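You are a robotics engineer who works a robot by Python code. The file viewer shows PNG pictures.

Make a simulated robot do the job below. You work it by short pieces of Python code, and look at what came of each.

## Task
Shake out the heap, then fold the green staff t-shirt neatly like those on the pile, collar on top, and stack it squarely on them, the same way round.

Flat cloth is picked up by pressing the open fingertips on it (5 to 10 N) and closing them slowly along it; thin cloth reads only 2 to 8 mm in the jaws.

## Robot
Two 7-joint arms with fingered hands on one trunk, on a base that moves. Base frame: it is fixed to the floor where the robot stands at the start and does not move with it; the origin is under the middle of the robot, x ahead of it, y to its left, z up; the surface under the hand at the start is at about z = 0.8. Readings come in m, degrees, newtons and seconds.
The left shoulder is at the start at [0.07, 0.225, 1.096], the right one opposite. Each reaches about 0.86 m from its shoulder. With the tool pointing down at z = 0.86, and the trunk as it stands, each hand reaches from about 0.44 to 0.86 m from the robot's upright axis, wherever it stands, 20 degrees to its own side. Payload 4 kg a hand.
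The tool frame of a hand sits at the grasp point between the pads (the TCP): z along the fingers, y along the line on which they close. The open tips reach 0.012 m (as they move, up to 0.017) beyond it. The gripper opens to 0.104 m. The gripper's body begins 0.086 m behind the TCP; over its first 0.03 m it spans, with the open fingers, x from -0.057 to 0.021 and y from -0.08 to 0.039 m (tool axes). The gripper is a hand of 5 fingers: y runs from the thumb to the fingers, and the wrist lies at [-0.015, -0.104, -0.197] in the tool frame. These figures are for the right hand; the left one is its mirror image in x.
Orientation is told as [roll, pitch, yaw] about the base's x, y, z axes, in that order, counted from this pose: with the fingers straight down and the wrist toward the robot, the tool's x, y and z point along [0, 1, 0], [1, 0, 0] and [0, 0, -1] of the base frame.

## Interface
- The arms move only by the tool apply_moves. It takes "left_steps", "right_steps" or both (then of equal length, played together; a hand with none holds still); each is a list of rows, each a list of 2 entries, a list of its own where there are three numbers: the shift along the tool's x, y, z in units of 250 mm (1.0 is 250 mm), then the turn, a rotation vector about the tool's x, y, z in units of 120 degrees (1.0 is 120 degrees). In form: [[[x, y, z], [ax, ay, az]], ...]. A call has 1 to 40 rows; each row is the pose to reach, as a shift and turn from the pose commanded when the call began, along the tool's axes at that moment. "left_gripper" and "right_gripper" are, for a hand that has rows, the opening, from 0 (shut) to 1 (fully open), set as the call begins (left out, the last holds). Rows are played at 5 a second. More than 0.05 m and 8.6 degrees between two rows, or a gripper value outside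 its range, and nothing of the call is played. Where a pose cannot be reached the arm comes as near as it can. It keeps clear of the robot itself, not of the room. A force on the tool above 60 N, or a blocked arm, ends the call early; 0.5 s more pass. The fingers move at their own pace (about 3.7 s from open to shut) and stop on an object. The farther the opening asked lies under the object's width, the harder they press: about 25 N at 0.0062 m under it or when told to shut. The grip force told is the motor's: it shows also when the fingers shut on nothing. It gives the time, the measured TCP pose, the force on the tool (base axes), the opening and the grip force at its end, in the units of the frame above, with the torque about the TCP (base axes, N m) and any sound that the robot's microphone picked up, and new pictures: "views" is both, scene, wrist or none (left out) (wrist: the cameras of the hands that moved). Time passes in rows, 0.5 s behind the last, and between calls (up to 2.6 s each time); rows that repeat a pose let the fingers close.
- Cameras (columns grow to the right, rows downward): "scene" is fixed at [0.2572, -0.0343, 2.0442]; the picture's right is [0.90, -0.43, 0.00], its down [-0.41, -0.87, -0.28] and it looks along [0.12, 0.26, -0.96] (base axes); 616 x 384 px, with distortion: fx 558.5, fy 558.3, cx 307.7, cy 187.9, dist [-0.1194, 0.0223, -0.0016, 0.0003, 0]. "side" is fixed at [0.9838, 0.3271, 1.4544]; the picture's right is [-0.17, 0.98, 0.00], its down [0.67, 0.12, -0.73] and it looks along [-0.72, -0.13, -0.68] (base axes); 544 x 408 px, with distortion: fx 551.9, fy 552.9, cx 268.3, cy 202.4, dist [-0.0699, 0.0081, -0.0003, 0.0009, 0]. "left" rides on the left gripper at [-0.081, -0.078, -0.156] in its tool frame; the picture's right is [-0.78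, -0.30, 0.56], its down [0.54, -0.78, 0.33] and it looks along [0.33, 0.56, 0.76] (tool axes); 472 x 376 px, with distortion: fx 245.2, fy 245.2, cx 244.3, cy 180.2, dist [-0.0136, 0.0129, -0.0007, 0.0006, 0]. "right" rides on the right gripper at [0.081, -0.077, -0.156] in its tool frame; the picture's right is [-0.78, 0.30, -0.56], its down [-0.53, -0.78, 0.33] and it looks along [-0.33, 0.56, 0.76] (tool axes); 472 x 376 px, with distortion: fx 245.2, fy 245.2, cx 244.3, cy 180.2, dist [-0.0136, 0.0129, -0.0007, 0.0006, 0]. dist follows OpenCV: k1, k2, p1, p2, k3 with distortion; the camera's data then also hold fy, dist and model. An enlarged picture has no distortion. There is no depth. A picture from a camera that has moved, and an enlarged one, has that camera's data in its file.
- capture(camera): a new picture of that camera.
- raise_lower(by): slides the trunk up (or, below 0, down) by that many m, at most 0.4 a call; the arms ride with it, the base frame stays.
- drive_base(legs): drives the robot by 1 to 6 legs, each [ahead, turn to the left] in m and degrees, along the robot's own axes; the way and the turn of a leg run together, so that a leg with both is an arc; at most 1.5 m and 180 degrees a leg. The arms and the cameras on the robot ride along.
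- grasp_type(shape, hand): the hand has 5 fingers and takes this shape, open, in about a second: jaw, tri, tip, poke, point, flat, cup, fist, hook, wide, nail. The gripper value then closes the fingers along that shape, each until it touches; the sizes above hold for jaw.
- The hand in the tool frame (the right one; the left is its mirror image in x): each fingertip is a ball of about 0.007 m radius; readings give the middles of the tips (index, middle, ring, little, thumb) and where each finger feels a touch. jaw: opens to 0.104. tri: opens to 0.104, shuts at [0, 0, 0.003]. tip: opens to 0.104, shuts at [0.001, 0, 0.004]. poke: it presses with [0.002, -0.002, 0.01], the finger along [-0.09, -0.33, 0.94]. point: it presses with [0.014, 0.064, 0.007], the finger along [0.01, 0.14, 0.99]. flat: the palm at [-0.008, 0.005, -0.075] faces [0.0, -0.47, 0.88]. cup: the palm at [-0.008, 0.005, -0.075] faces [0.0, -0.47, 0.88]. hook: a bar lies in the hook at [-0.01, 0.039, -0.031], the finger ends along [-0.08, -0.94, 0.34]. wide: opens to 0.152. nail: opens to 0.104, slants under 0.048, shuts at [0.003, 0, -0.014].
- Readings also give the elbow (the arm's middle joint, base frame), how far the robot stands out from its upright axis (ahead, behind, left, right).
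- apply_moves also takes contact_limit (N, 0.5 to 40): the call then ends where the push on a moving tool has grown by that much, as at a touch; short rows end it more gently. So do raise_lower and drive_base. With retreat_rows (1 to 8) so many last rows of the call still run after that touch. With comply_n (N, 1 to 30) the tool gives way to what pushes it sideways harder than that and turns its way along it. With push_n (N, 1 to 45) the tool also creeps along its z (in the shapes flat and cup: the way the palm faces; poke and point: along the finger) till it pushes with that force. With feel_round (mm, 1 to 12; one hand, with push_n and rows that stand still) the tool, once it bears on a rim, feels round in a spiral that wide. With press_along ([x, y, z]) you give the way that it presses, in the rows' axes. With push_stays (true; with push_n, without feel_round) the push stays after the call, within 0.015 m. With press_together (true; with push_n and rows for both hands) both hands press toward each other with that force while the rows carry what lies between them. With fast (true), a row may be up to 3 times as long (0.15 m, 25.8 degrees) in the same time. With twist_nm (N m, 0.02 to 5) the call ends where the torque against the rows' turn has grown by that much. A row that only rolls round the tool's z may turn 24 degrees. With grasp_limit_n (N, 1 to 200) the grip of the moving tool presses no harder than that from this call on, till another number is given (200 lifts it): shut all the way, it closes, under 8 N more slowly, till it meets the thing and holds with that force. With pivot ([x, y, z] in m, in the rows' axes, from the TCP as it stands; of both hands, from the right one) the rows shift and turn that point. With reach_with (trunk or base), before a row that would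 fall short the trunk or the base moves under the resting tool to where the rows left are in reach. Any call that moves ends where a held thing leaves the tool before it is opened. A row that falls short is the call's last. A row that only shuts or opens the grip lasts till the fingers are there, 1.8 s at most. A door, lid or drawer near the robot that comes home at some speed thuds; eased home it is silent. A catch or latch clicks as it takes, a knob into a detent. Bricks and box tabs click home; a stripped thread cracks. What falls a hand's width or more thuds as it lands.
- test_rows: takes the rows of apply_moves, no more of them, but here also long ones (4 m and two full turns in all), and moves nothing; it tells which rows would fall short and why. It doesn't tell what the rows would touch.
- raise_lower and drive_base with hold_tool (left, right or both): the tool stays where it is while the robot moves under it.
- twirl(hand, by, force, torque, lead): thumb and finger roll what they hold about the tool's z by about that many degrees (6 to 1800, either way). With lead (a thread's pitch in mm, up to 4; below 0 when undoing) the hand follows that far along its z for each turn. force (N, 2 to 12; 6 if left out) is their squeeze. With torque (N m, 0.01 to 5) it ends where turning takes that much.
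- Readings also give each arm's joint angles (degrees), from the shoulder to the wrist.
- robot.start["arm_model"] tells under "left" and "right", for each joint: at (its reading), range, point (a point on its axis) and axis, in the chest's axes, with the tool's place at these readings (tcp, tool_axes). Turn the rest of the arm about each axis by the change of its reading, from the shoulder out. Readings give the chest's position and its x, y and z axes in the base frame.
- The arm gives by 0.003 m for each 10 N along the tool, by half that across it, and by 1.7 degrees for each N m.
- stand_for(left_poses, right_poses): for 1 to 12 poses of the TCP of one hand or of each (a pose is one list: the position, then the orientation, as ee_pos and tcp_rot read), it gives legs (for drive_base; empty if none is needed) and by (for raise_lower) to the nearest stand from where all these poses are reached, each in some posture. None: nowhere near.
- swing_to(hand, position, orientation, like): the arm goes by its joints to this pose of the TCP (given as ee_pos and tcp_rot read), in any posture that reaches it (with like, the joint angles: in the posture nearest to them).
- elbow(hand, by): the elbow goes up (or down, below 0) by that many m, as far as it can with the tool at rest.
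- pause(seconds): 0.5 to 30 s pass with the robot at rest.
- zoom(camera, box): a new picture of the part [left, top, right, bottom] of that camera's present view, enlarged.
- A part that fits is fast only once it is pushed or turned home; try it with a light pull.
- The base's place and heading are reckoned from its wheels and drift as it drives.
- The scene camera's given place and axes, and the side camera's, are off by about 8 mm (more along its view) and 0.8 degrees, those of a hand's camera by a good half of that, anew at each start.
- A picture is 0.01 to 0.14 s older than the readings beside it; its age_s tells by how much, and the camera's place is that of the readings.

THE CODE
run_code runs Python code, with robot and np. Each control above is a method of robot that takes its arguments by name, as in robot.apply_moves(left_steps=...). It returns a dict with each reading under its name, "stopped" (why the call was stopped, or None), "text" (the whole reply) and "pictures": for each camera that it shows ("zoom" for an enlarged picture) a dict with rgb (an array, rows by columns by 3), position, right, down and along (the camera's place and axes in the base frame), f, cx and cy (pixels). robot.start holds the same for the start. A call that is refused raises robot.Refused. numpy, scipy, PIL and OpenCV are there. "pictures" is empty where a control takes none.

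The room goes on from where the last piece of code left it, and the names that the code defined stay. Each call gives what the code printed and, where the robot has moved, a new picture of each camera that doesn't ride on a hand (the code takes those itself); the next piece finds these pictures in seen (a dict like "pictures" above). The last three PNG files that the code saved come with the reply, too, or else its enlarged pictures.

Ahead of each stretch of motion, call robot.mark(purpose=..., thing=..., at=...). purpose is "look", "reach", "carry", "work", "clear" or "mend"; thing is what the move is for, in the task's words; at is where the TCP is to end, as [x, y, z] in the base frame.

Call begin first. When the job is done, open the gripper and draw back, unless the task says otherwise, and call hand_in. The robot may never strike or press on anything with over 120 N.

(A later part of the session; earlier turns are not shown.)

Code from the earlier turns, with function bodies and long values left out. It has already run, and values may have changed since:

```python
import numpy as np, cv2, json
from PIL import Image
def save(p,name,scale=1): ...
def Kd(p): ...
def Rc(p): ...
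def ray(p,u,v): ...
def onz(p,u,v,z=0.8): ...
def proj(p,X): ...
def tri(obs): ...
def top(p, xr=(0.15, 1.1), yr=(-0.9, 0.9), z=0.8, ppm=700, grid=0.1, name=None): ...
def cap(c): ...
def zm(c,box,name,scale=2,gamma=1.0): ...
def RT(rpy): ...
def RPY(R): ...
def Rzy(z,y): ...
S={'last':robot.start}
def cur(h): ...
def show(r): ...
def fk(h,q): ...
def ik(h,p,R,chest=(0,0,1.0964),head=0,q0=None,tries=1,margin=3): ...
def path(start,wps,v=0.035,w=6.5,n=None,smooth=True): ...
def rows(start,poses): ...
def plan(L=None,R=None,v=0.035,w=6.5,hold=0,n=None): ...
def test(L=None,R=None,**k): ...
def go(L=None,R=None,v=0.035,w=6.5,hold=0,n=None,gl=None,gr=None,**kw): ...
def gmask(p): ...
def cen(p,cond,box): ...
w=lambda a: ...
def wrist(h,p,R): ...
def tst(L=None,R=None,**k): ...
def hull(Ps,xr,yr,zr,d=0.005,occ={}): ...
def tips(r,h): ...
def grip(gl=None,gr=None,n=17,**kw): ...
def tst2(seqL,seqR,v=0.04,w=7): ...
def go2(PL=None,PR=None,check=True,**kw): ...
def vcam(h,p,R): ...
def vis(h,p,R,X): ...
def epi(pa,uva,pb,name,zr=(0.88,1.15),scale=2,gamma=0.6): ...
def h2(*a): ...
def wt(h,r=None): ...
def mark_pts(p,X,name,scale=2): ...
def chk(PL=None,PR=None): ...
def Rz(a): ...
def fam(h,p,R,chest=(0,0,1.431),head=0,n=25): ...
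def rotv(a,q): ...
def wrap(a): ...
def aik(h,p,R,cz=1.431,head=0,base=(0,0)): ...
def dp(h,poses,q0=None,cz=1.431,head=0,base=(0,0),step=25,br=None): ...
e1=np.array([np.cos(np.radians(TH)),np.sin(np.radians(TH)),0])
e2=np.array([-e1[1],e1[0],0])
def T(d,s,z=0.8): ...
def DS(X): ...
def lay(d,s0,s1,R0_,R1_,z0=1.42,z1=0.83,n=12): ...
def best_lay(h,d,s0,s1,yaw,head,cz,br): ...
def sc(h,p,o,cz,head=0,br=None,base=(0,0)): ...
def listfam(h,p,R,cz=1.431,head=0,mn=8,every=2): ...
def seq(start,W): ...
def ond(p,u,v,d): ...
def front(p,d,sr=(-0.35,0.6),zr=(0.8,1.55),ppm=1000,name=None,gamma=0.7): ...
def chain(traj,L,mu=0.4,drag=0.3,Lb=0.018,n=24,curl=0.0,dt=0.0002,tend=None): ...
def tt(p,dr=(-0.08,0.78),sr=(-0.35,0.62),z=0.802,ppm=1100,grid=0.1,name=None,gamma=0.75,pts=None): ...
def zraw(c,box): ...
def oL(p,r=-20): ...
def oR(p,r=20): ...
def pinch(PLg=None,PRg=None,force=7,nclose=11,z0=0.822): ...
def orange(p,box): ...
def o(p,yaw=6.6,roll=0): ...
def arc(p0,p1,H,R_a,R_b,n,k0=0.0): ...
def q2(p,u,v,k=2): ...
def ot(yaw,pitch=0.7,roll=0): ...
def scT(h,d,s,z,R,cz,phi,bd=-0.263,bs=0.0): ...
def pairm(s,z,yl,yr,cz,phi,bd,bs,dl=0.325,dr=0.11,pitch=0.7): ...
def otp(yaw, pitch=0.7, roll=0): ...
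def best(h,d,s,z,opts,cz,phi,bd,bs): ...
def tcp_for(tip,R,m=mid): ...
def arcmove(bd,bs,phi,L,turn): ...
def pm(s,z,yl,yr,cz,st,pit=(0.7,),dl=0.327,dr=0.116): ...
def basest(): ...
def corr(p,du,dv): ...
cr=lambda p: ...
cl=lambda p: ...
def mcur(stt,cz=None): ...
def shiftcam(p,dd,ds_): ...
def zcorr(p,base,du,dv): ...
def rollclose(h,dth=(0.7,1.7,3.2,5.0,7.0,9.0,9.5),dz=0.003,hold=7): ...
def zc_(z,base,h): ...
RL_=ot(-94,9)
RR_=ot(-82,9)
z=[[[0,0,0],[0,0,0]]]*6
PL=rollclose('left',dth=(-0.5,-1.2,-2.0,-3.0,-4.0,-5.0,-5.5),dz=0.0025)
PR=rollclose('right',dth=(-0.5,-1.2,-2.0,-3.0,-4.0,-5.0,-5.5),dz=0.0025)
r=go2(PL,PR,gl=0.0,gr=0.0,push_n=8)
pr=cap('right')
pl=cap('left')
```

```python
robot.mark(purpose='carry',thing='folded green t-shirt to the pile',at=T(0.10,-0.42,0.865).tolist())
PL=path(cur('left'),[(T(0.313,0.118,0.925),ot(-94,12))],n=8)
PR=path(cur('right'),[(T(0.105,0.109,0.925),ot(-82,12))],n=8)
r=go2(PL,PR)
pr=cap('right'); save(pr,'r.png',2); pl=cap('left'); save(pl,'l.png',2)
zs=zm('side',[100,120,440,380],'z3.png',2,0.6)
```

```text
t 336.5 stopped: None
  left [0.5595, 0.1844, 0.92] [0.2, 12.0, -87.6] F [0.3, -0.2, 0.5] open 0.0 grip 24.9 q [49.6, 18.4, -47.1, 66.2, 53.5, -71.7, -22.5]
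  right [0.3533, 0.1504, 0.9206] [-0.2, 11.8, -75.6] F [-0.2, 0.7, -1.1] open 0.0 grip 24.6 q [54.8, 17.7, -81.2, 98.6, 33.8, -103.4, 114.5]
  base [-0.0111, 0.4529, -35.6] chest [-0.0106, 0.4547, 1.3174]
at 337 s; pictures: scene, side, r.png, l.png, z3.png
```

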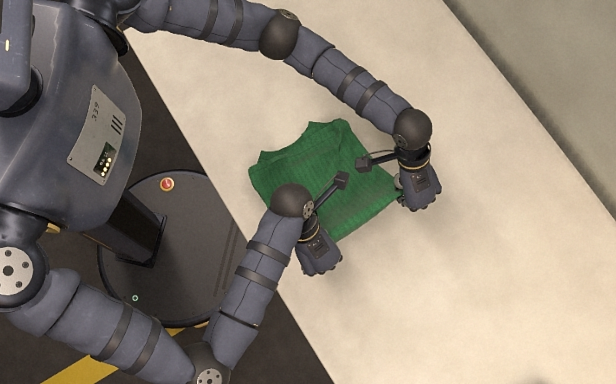

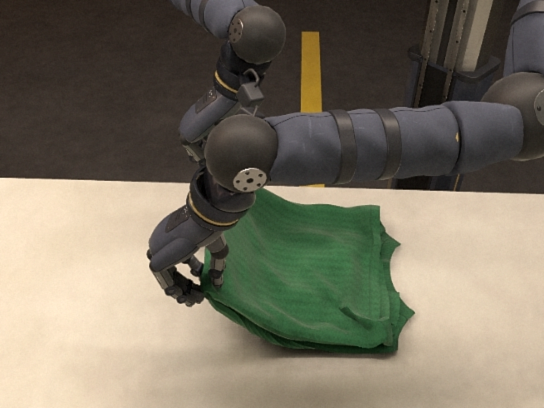

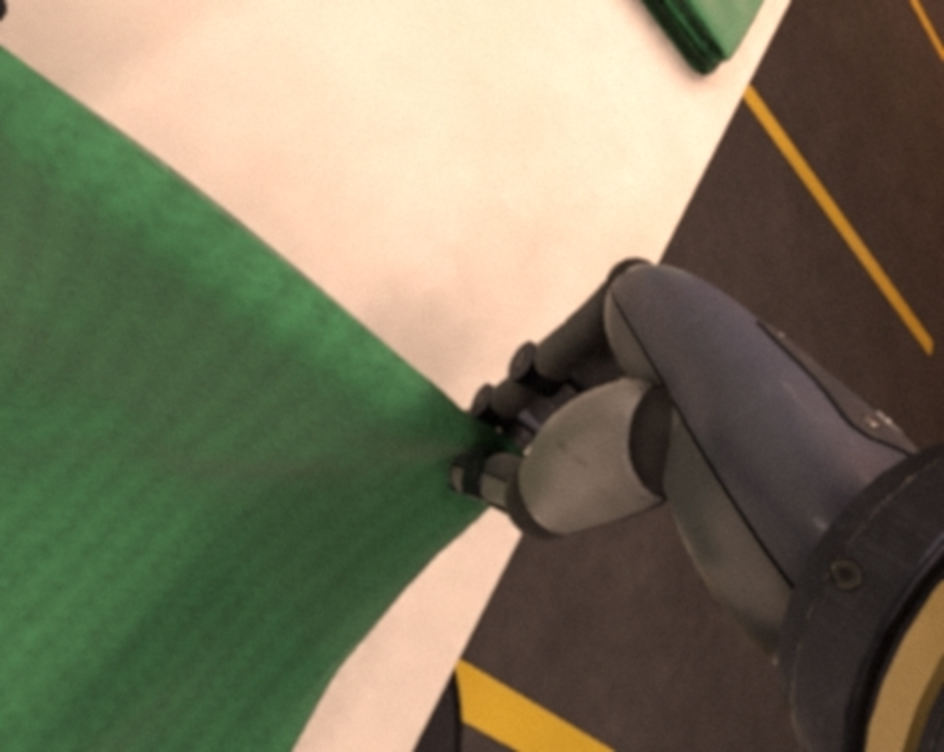

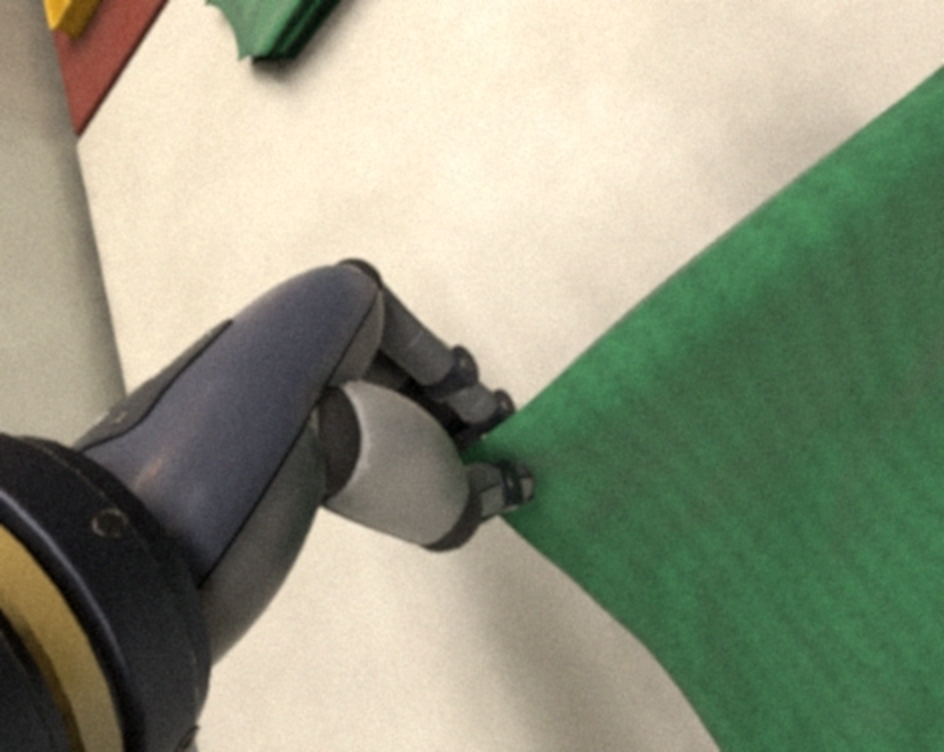

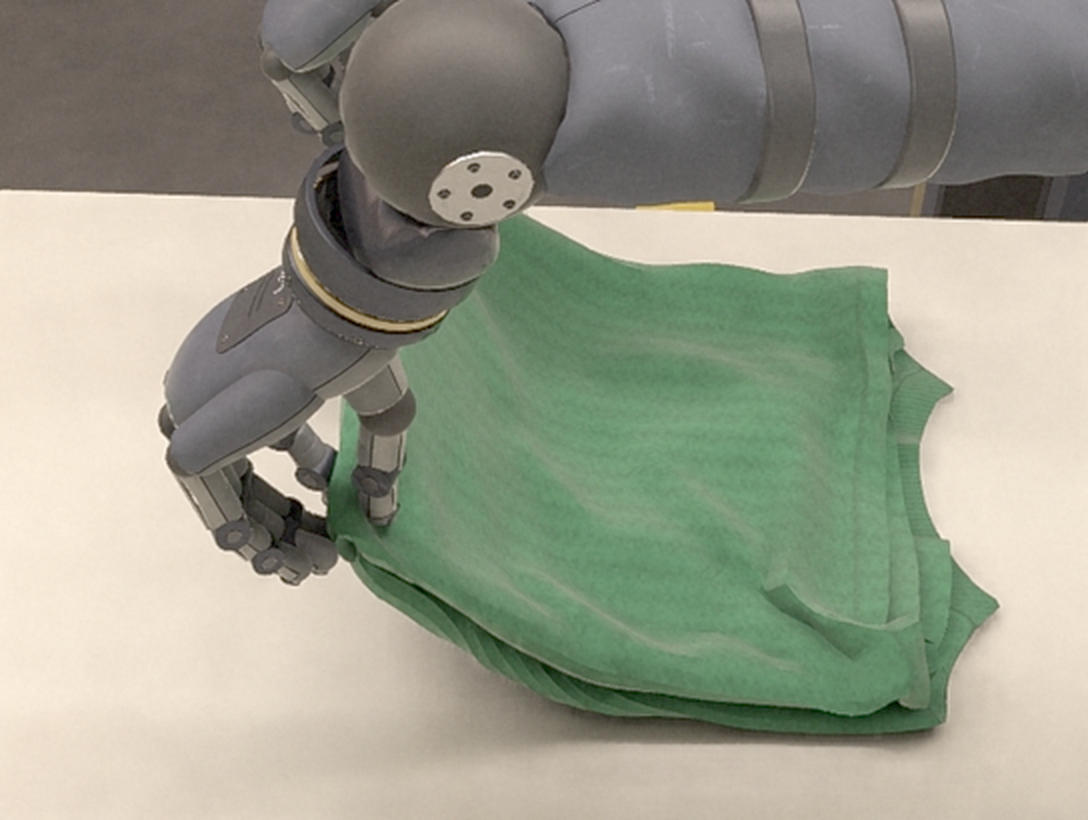

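```python
r=robot.raise_lower(by=0.122); show(r)
PL=path(cur('left'),[(T(0.313,0.122,1.12),ot(-92,8))],n=6); PR=path(cur('right'),[(T(0.105,0.114,1.12),ot(-78,8))],n=6)
PL+=path(PL[-1],[(T(0.313,0.130,1.165),ot(-90,5))],n=6); PR+=path(PR[-1],[(T(0.105,0.122,1.165),ot(-75,5))],n=6)
r=go2(PL,PR)
zs=zm('side',[60,20,440,380],'z3.png',2,0.6)
pr=cap('right'); save(pr,'r.png',2); pl=cap('left'); save(pl,'l.png',2)
```

```text
t 338.9 stopped: None
  left [0.5595, 0.1836, 1.0408] [0.1, 12.0, -87.7] F [0.1, -0.7, -1.1] open 0.0 grip 25.2 q [49.9, 18.6, -48.0, 65.9, 54.2, -71.2, -22.3]
  right [0.3535, 0.1501, 1.041] [-0.3, 11.8, -75.6] F [1.3, -0.3, -1.8] open 0.0 grip 24.9 q [55.2, 17.7, -81.8, 98.4, 34.2, -102.9, 114.8]
  base [-0.0111, 0.4529, -35.6] chest [-0.0101, 0.4541, 1.4398]
t 341.8 stopped: None
  left [0.5572, 0.1953, 1.1662] [-0.1, 5.1, -83.5] F [-0.4, -0.4, -2.4] open 0.0 grip 25.2 q [53.0, 25.5, -41.5, 84.3, 57.4, -80.4, -10.8]
  right [0.3508, 0.1633, 1.1665] [0.0, 5.1, -68.6] F [2.1, 1.0, -2.3] open 0.0 grip 25.0 q [81.6, 17.0, -93.8, 111.1, 54.4, -106.2, 124.6]
  base [-0.0111, 0.4529, -35.6] chest [-0.0104, 0.4544, 1.4397]
at 342 s; pictures: scene, side, z3.png, r.png, l.png
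```

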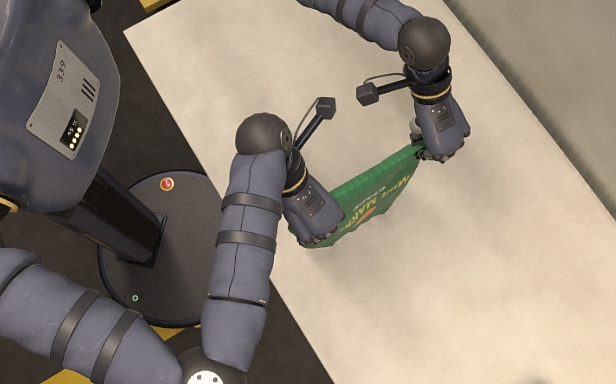

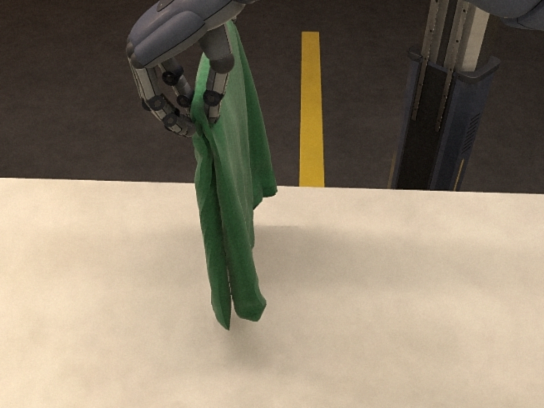

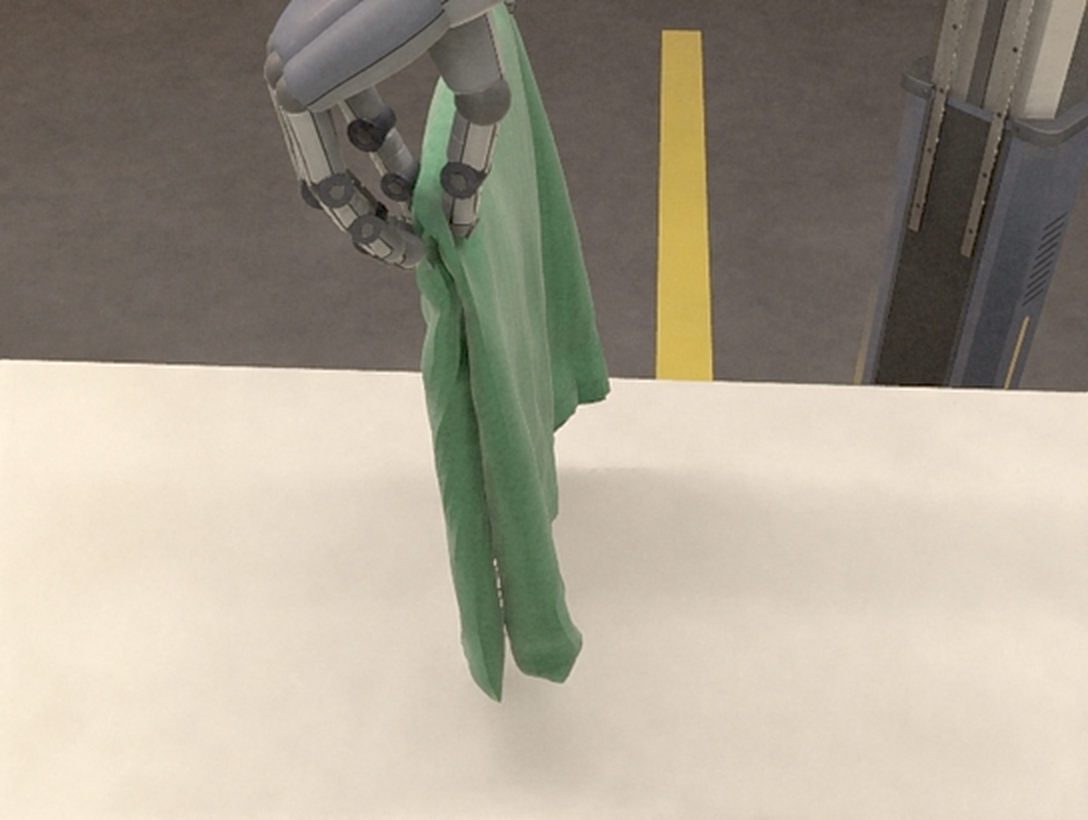

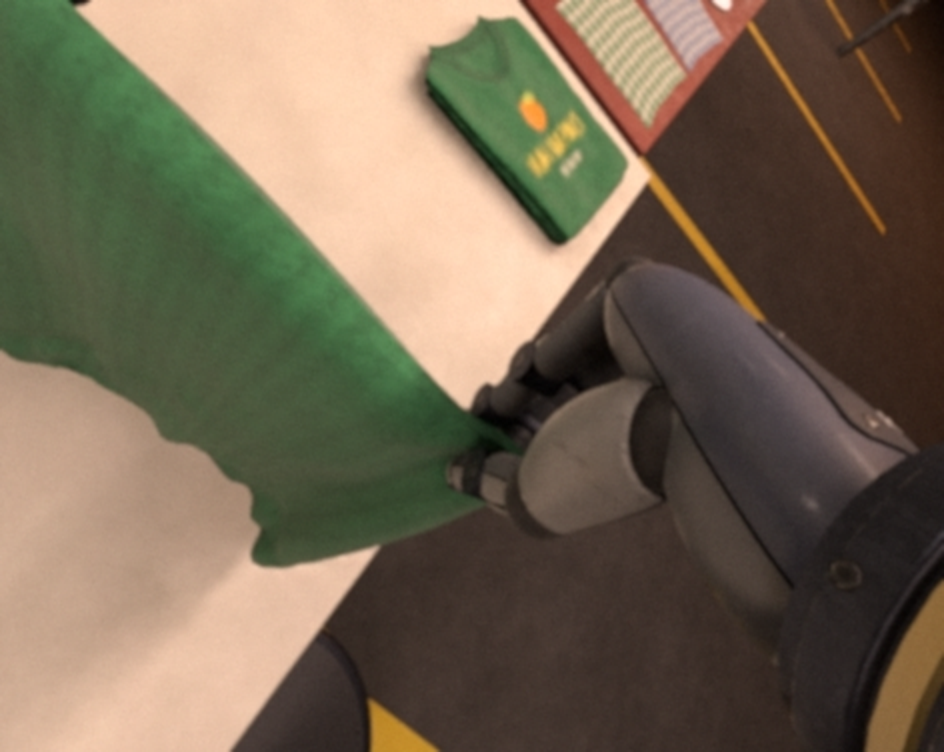

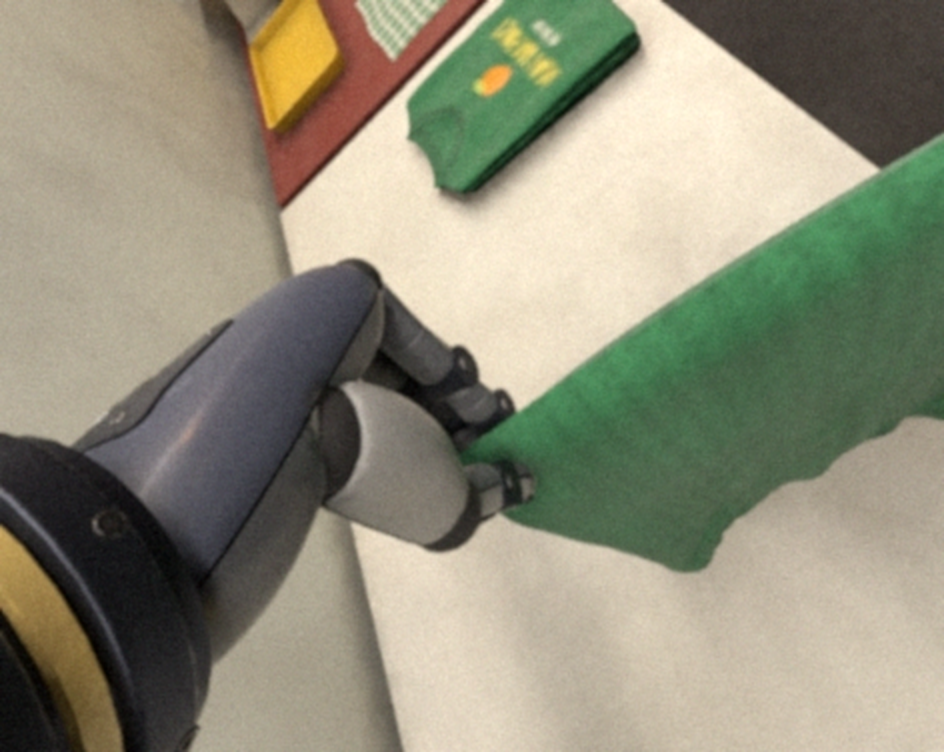

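```python
def pairpose(c,ang,half,pitch,toeL=-6,toeR=6):
    """c=(d,s,z) centre; ang = table direction the fingers face; left hand on the left"""
    u=np.array([-np.sin(np.radians(ang)),np.cos(np.radians(ang))])
    return (T(c[0]+half*u[0],c[1]+half*u[1],c[2]),ot(ang+toeL,pitch)),(T(c[0]-half*u[0],c[1]-half*u[1],c[2]),ot(ang+toeR,pitch))
a,b=DS(cur('left')[0]),DS(cur('right')[0]); c0=(a+b)/2; half=np.linalg.norm(a-b)/2
ang0=np.degrees(np.arctan2(a[1]-b[1],a[0]-b[0]))-90
st=basest(); print(c0,half,ang0,st)
c1=np.array([st[0]+0.55*np.cos(np.radians(st[2])),st[1]+0.55*np.sin(np.radians(st[2])),1.19])
n=12; PL=[];PR=[]
for i in range(1,n+1):
    f=(1-np.cos(np.pi*i/n))/2; f=0.5*f+0.5*i/n
    L_,R_=pairpose(c0+(c1-c0)*f,ang0+(st[2]-ang0)*f,half,5+(-12-5)*f,toeL=-2.3+(-6+2.3)*f,toeR=12.6+(6-12.6)*f); PL.append(L_); PR.append(R_)
r=go2(PL,PR)
zs=zm('side',[60,0,440,330],'z3.png',2,0.6)
zc=zm('scene',[250,90,520,330],'z2.png',2,0.7)
pr=cap('right'); save(pr,'r.png',2)
```

```text
[0.20859947 0.12593027 1.16635   ] 0.10443305271799733 -87.78709836225559 (np.float64(-0.22197140223994513), np.float64(0.4511743279108904), -42.2)
t 345.2 stopped: None
  left [0.4966, 0.2171, 1.1898] [0.1, -12.0, -41.3] F [-0.1, -1.4, 0.6] open 0.0 grip 24.7 q [36.6, 25.8, -41.6, 118.7, 13.1, -89.0, 43.4]
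  right [0.3754, 0.0475, 1.1897] [-0.1, -12.1, -29.3] F [-0.2, 2.1, -1.7] open 0.0 grip 25.3 q [89.7, 41.2, -104.9, 119.0, 31.5, -68.3, 88.5]
  base [-0.0111, 0.4529, -35.6] chest [-0.0106, 0.4541, 1.4399]
at 346 s; pictures: scene, side, z3.png, z2.png, r.png
```

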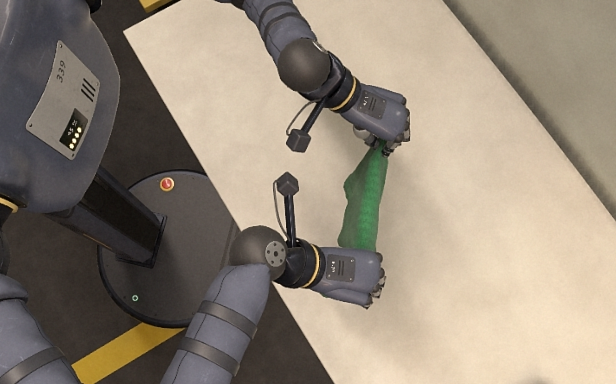

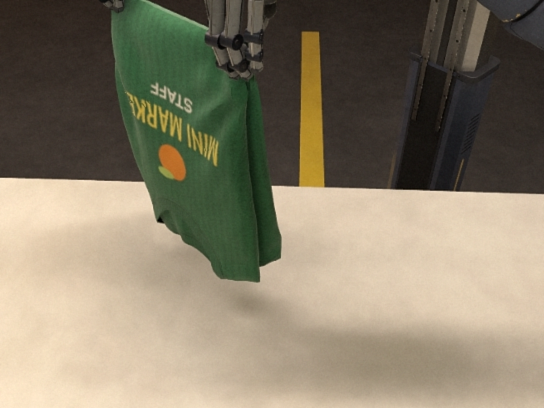

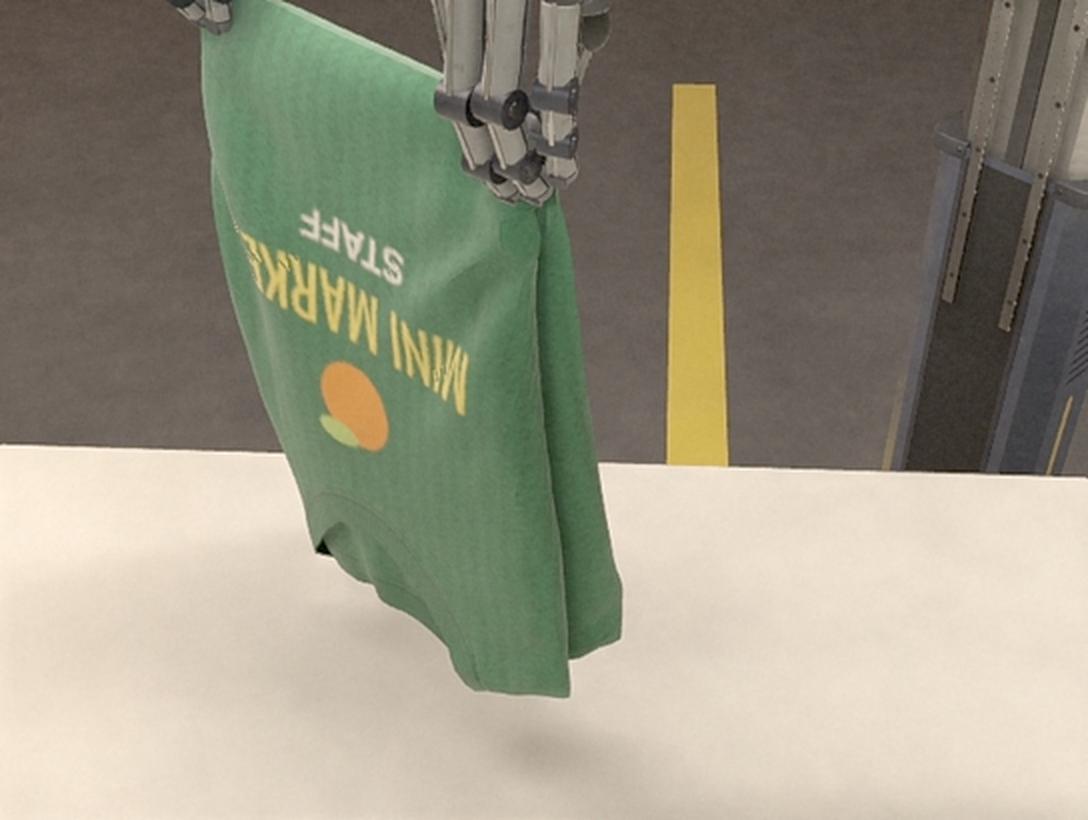

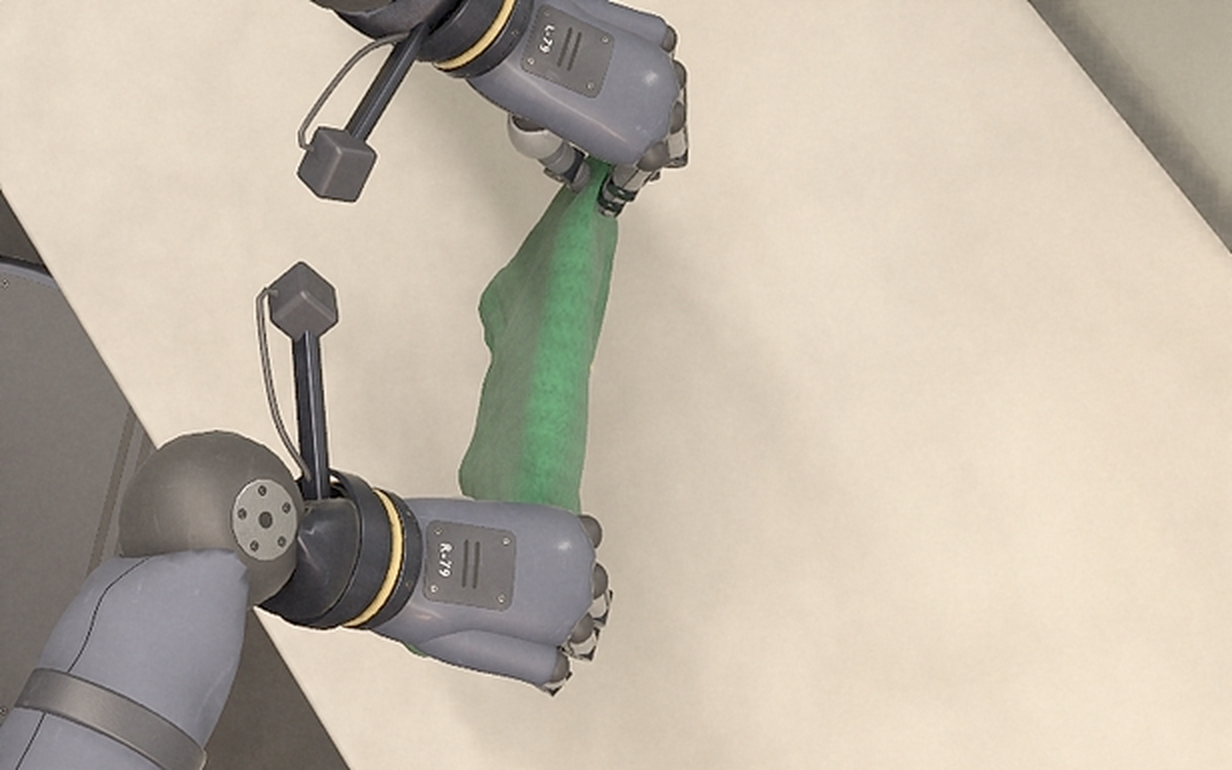

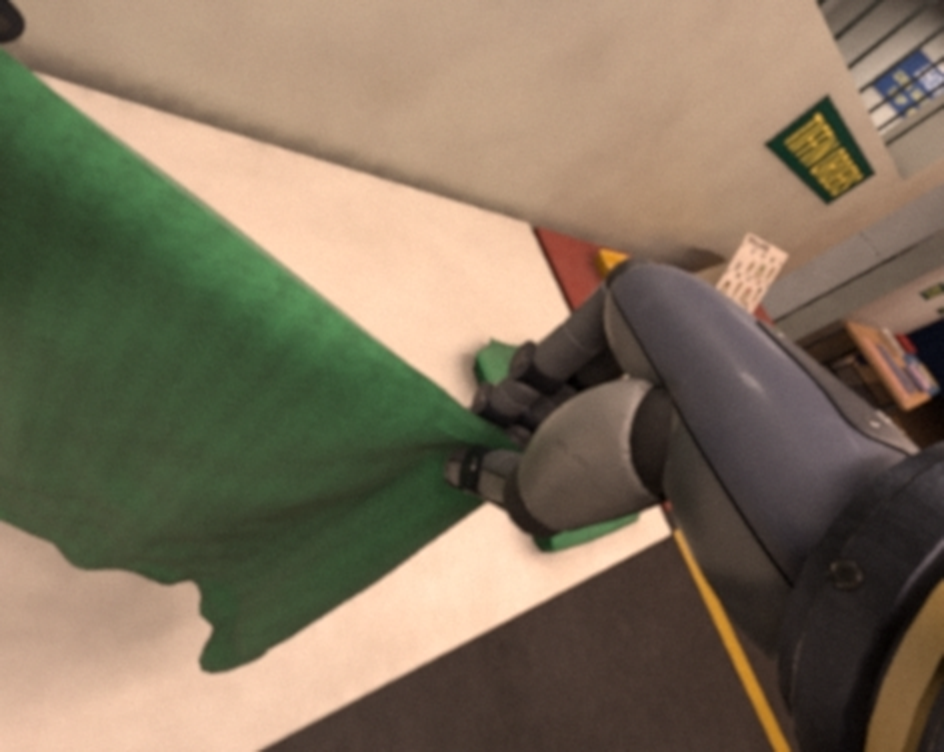

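```python
zfull=zs
Lp,Rp=cur('left')[0],cur('right')[0]
off=np.array([0.016,-0.012]) # odometry -> fixed-camera frame, (d,s)
Lw=Lp+off[0]*e1+off[1]*e2; Rw=Rp+off[0]*e1+off[1]*e2
nrm=np.cross(Lw-Rw,[0,0,1.]); nrm/=np.linalg.norm(nrm); ux=(Lw-Rw)/np.linalg.norm(Lw-Rw); mid=(Lw+Rw)/2
def onplane(p,u,v,o=0.0):
    X0=np.array(p['position']); X1=onz(p,u,v,0.8); dv=X1-X0
    t=np.dot(mid+o*nrm-X0,nrm)/np.dot(dv,nrm); X=X0+t*dv
    return round(np.dot(X-mid,ux),3),round(X[2],3)
for nm,(u,v) in [('left shoulder',(570,697)),('left neck tip',(476,690)),('right neck tip',(318,552)),('fruit',(355,405)),('M',(465,385)),('STAFF',(352,246)),('left edge',(540,400)),('right edge',(228,280))]:
    print(nm,[onplane(*q2(zfull,u,v),o=o) for o in (0.0,0.015,0.03)])
zs2=zm('side',[130,170,300,300],'z3.png',2,0.55)
```

```text
left shoulder [(np.float64(0.14), np.float64(0.889)), (np.float64(0.156), np.float64(0.916)), (np.float64(0.172), np.float64(0.943))]
left neck tip [(np.float64(0.057), np.float64(0.823)), (np.float64(0.077), np.float64(0.853)), (np.float64(0.097), np.float64(0.883))]
right neck tip [(np.float64(-0.102), np.float64(0.826)), (np.float64(-0.074), np.float64(0.857)), (np.float64(-0.047), np.float64(0.887))]
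fruit [(np.float64(-0.029), np.float64(0.992)), (np.float64(-0.005), np.float64(1.014)), (np.float64(0.019), np.float64(1.036))]
M [(np.float64(0.07), np.float64(1.061)), (np.float64(0.09), np.float64(1.08)), (np.float64(0.109), np.float64(1.099))]
STAFF [(np.float64(-0.01), np.float64(1.101)), (np.float64(0.013), np.float64(1.118)), (np.float64(0.036), np.float64(1.135))]
left edge [(np.float64(0.123), np.float64(1.082)), (np.float64(0.14), np.float64(1.1)), (np.float64(0.157), np.float64(1.118))]
right edge [(np.float64(-0.146), np.float64(1.018)), (np.float64(-0.116), np.float64(1.039)), (np.float64(-0.086), np.float64(1.06))]
at 346 s; pictures: z3.png
```

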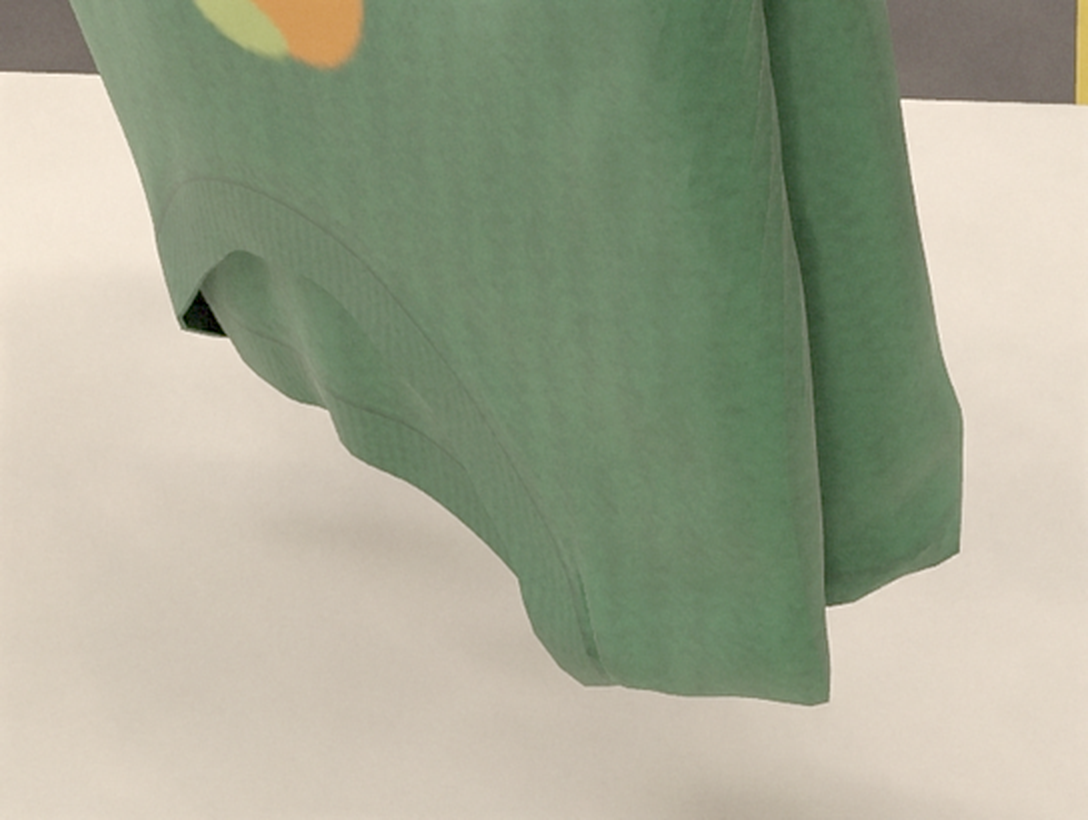

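```python
st=basest(); tgt=(-0.35,-0.515,1.5)
ang=np.degrees(np.arctan2(tgt[1]-st[1],tgt[0]-st[0])); L=np.hypot(tgt[1]-st[1],tgt[0]-st[0])
legs=[[0,float(round(ang-st[2],1))],[float(round(L,3)),0],[0,float(round(tgt[2]-ang,1))]]; print(legs)
robot.mark(purpose='carry',thing='folded green t-shirt to the pile',at=T(0.20,-0.40,1.19).tolist())
r=robot.drive_base(legs=legs); show(r); print(basest())
print([DS(cur(h)[0]).round(3) for h in ('left','right')])
pr=cap('right'); save(pr,'r.png',2); pl=cap('left'); save(pl,'l.png',2)
```

```text
[[0, -55.3], [0.975, 0], [0, 99.0]]
t 357.6 stopped: None
  left [0.5174, -0.3793, 1.1898] [0.1, -11.9, 0.4] F [0.9, 0.2, 0.2] open 0.0 grip 24.8 q [36.6, 25.8, -41.5, 118.7, 13.2, -89.0, 43.2]
  right [0.54, -0.5867, 1.1897] [0.0, -12.0, 12.6] F [-0.7, 1.7, -1.8] open 0.0 grip 25.4 q [89.4, 41.3, -104.6, 119.0, 31.5, -68.3, 88.3]
  base [-0.0215, -0.5366, 6.2] chest [-0.0188, -0.5412, 1.4399]
(np.float64(-0.34603278941488075), np.float64(-0.5305726772855761), -0.39999999999999947)
[array([ 0.207, -0.436,  1.19 ]), array([ 0.206, -0.645,  1.19 ])]
at 358 s; pictures: scene, side, r.png, l.png
```

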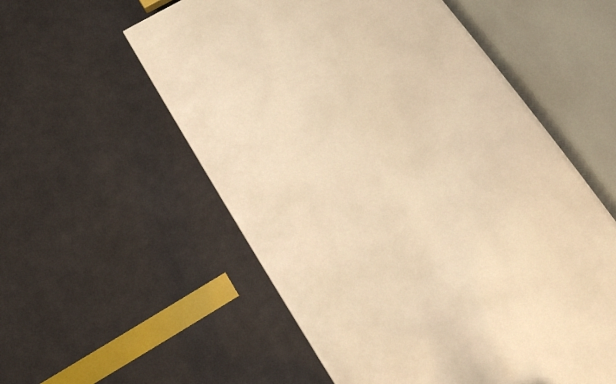

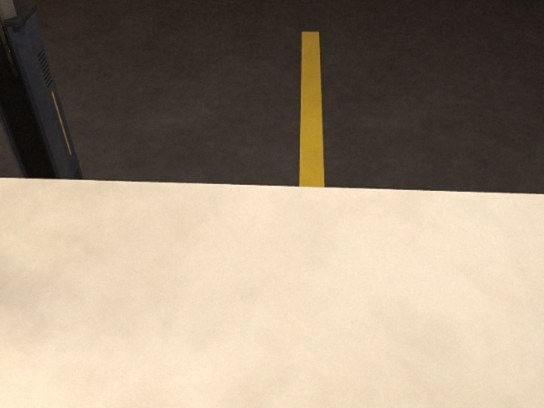

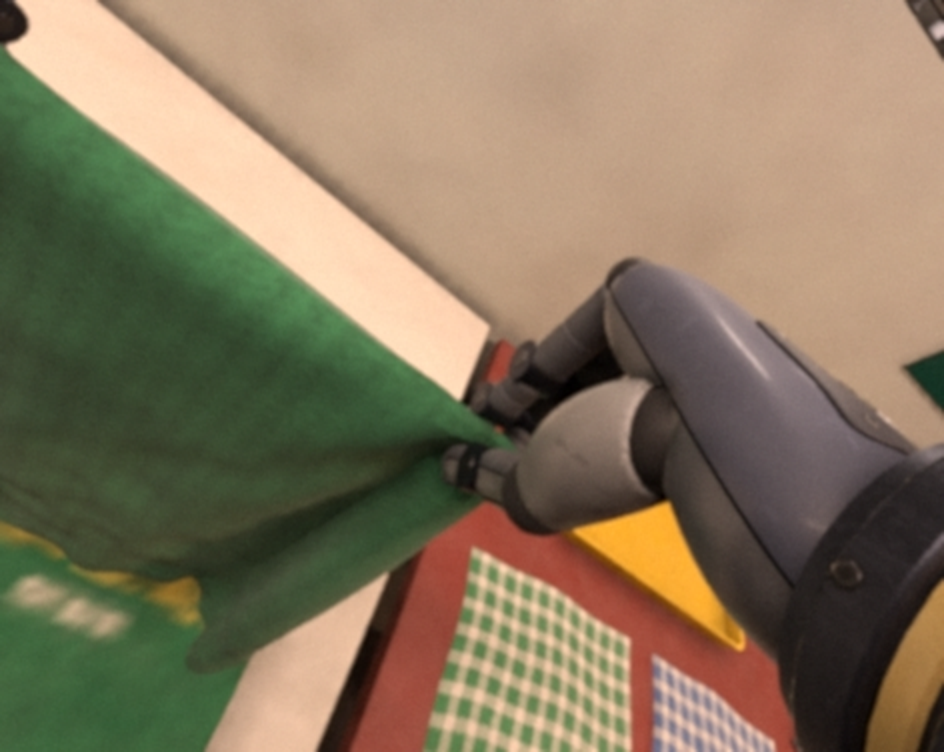

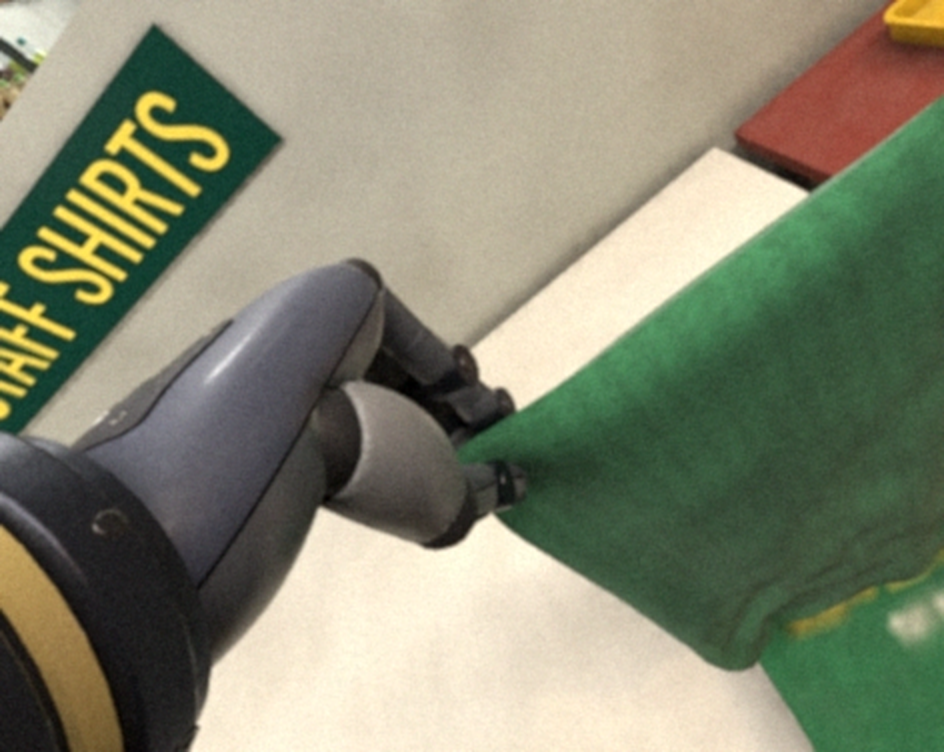

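```python
W1={'pr':pr,'pl':pl}
for nm,(u,v),z in [('table far-right',(490,325),0.8005),('table right',(388,577),0.8005),('table right',(318,750),0.8005),('table back',(100,0),0.8005),('pile right',(250,660),0.828),('pile right',(208,750),0.828),('STAFF',(68,606),0.833)]:
    print('R',nm,DS(onz(cr(pr),*h2(u,v),z)).round(3))
for nm,(u,v),z in [('table far-right',(717,148),0.8005),('table back',(470,348),0.8005),('pile left',(760,665),0.828),('pile left',(810,750),0.828),('S of STAFF',(897,628),0.833)]:
    print('L',nm,DS(onz(cl(pl),*h2(u,v),z)).round(3))
X=tri([(cr(pr),*h2(490,325)),(cl(pl),*h2(717,148))]); print(DS(X[0]).round(3),X[1])
a=tt(cr(pr),dr=(0.0,0.8),sr=(-0.85,-0.25),z=0.83,ppm=1100,grid=0.05); b=tt(cl(pl),dr=(0.0,0.8),sr=(-0.85,-0.25),z=0.83,ppm=1100,grid=0.05)
Image.fromarray(np.hstack([b,a])).save('a.png')
```

```text
R table far-right [ 0.765 -0.779  0.8  ]
R table right [ 0.3   -0.783  0.8  ]
R table right [ 0.145 -0.784  0.8  ]
R table back [ 0.771 -0.045  0.8  ]
R pile right [ 0.175 -0.687  0.828]
R pile right [ 0.116 -0.692  0.828]
R STAFF [ 0.155 -0.55   0.833]
L table far-right [ 0.748 -0.755  0.8  ]
L table back [ 0.756 -0.246  0.8  ]
L pile left [ 0.167 -0.411  0.828]
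L pile left [ 0.112 -0.41   0.828]
L S of STAFF [ 0.151 -0.511  0.833]
[ 0.98  -0.843  0.624] [np.float64(0.007810523706827314), np.float64(0.0078105237068272606)]
at 358 s; pictures: a.png
```

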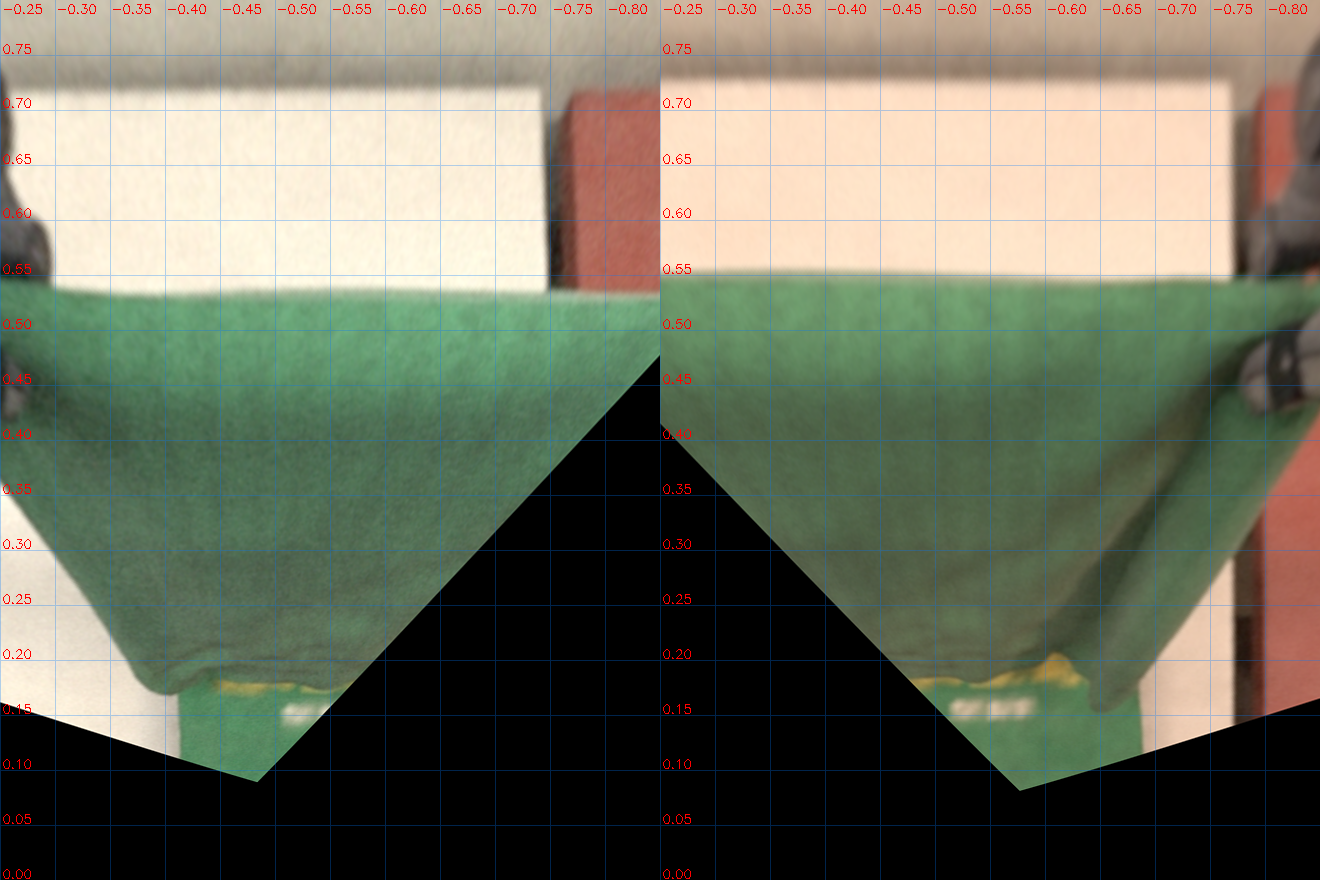

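```python
def pairpath(c_list,ang_list,p_list,n,ease=0.6):
    a,b=DS(cur('left')[0]),DS(cur('right')[0]); c0=(a+b)/2
    ang0=np.degrees(np.arctan2(a[1]-b[1],a[0]-b[0]))-90; p0=(S['last']['left_tcp_rot'][1]+S['last']['right_tcp_rot'][1])/2
    C=np.array([np.r_[c0,ang0,p0]]+[np.r_[c,an,p] for c,an,p in zip(c_list,ang_list,p_list)])
    t=np.r_[0,np.cumsum(np.maximum(np.linalg.norm(np.diff(C[:,:3],axis=0),axis=1),1e-3))]; t/=t[-1]
    from scipy.interpolate import PchipInterpolator
    F=PchipInterpolator(t,C) if len(C)>2 else (lambda u: C[0]+(C[1]-C[0])*u)
    PL=[];PR=[]
    for i in range(1,n+1):
        f=ease*(1-np.cos(np.pi*i/n))/2+(1-ease)*i/n; x=F(f)
        L_,R_=pairpose(x[:3],x[3],HALF,x[4]); PL.append(L_); PR.append(R_)
    return PL,PR
HALF=0.1045
PL,PR=pairpath([(0.445,-0.547,1.19)],[0.5],[-10],13)
r=go2(PL,PR)
pr=cap('right'); save(pr,'r.png',2); pl=cap('left'); save(pl,'l.png',2)
a=tt(cr(pr),dr=(0.2,0.6),sr=(-0.8,-0.3),z=0.83,ppm=1400,grid=0.05); b=tt(cl(pl),dr=(0.2,0.6),sr=(-0.8,-0.3),z=0.83,ppm=1400,grid=0.05)
Image.fromarray(np.hstack([b,a])).save('a.png')
```

```text
t 362.1 stopped: None
  left [0.7537, -0.3585, 1.1905] [-0.1, -10.1, 1.2] F [1.2, -1.0, 1.4] open 0.0 grip 24.8 q [63.9, 6.3, -39.9, 51.0, 21.4, -59.8, 23.9]
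  right [0.7796, -0.5656, 1.1906] [0.1, -10.1, 13.1] F [-0.4, 1.9, -1.3] open 0.0 grip 25.0 q [87.6, 15.8, -101.4, 50.2, 64.6, -39.9, 44.4]
  base [-0.0215, -0.5366, 6.2] chest [-0.0185, -0.5415, 1.4393]
at 362 s; pictures: scene, side, r.png, l.png, a.png
```

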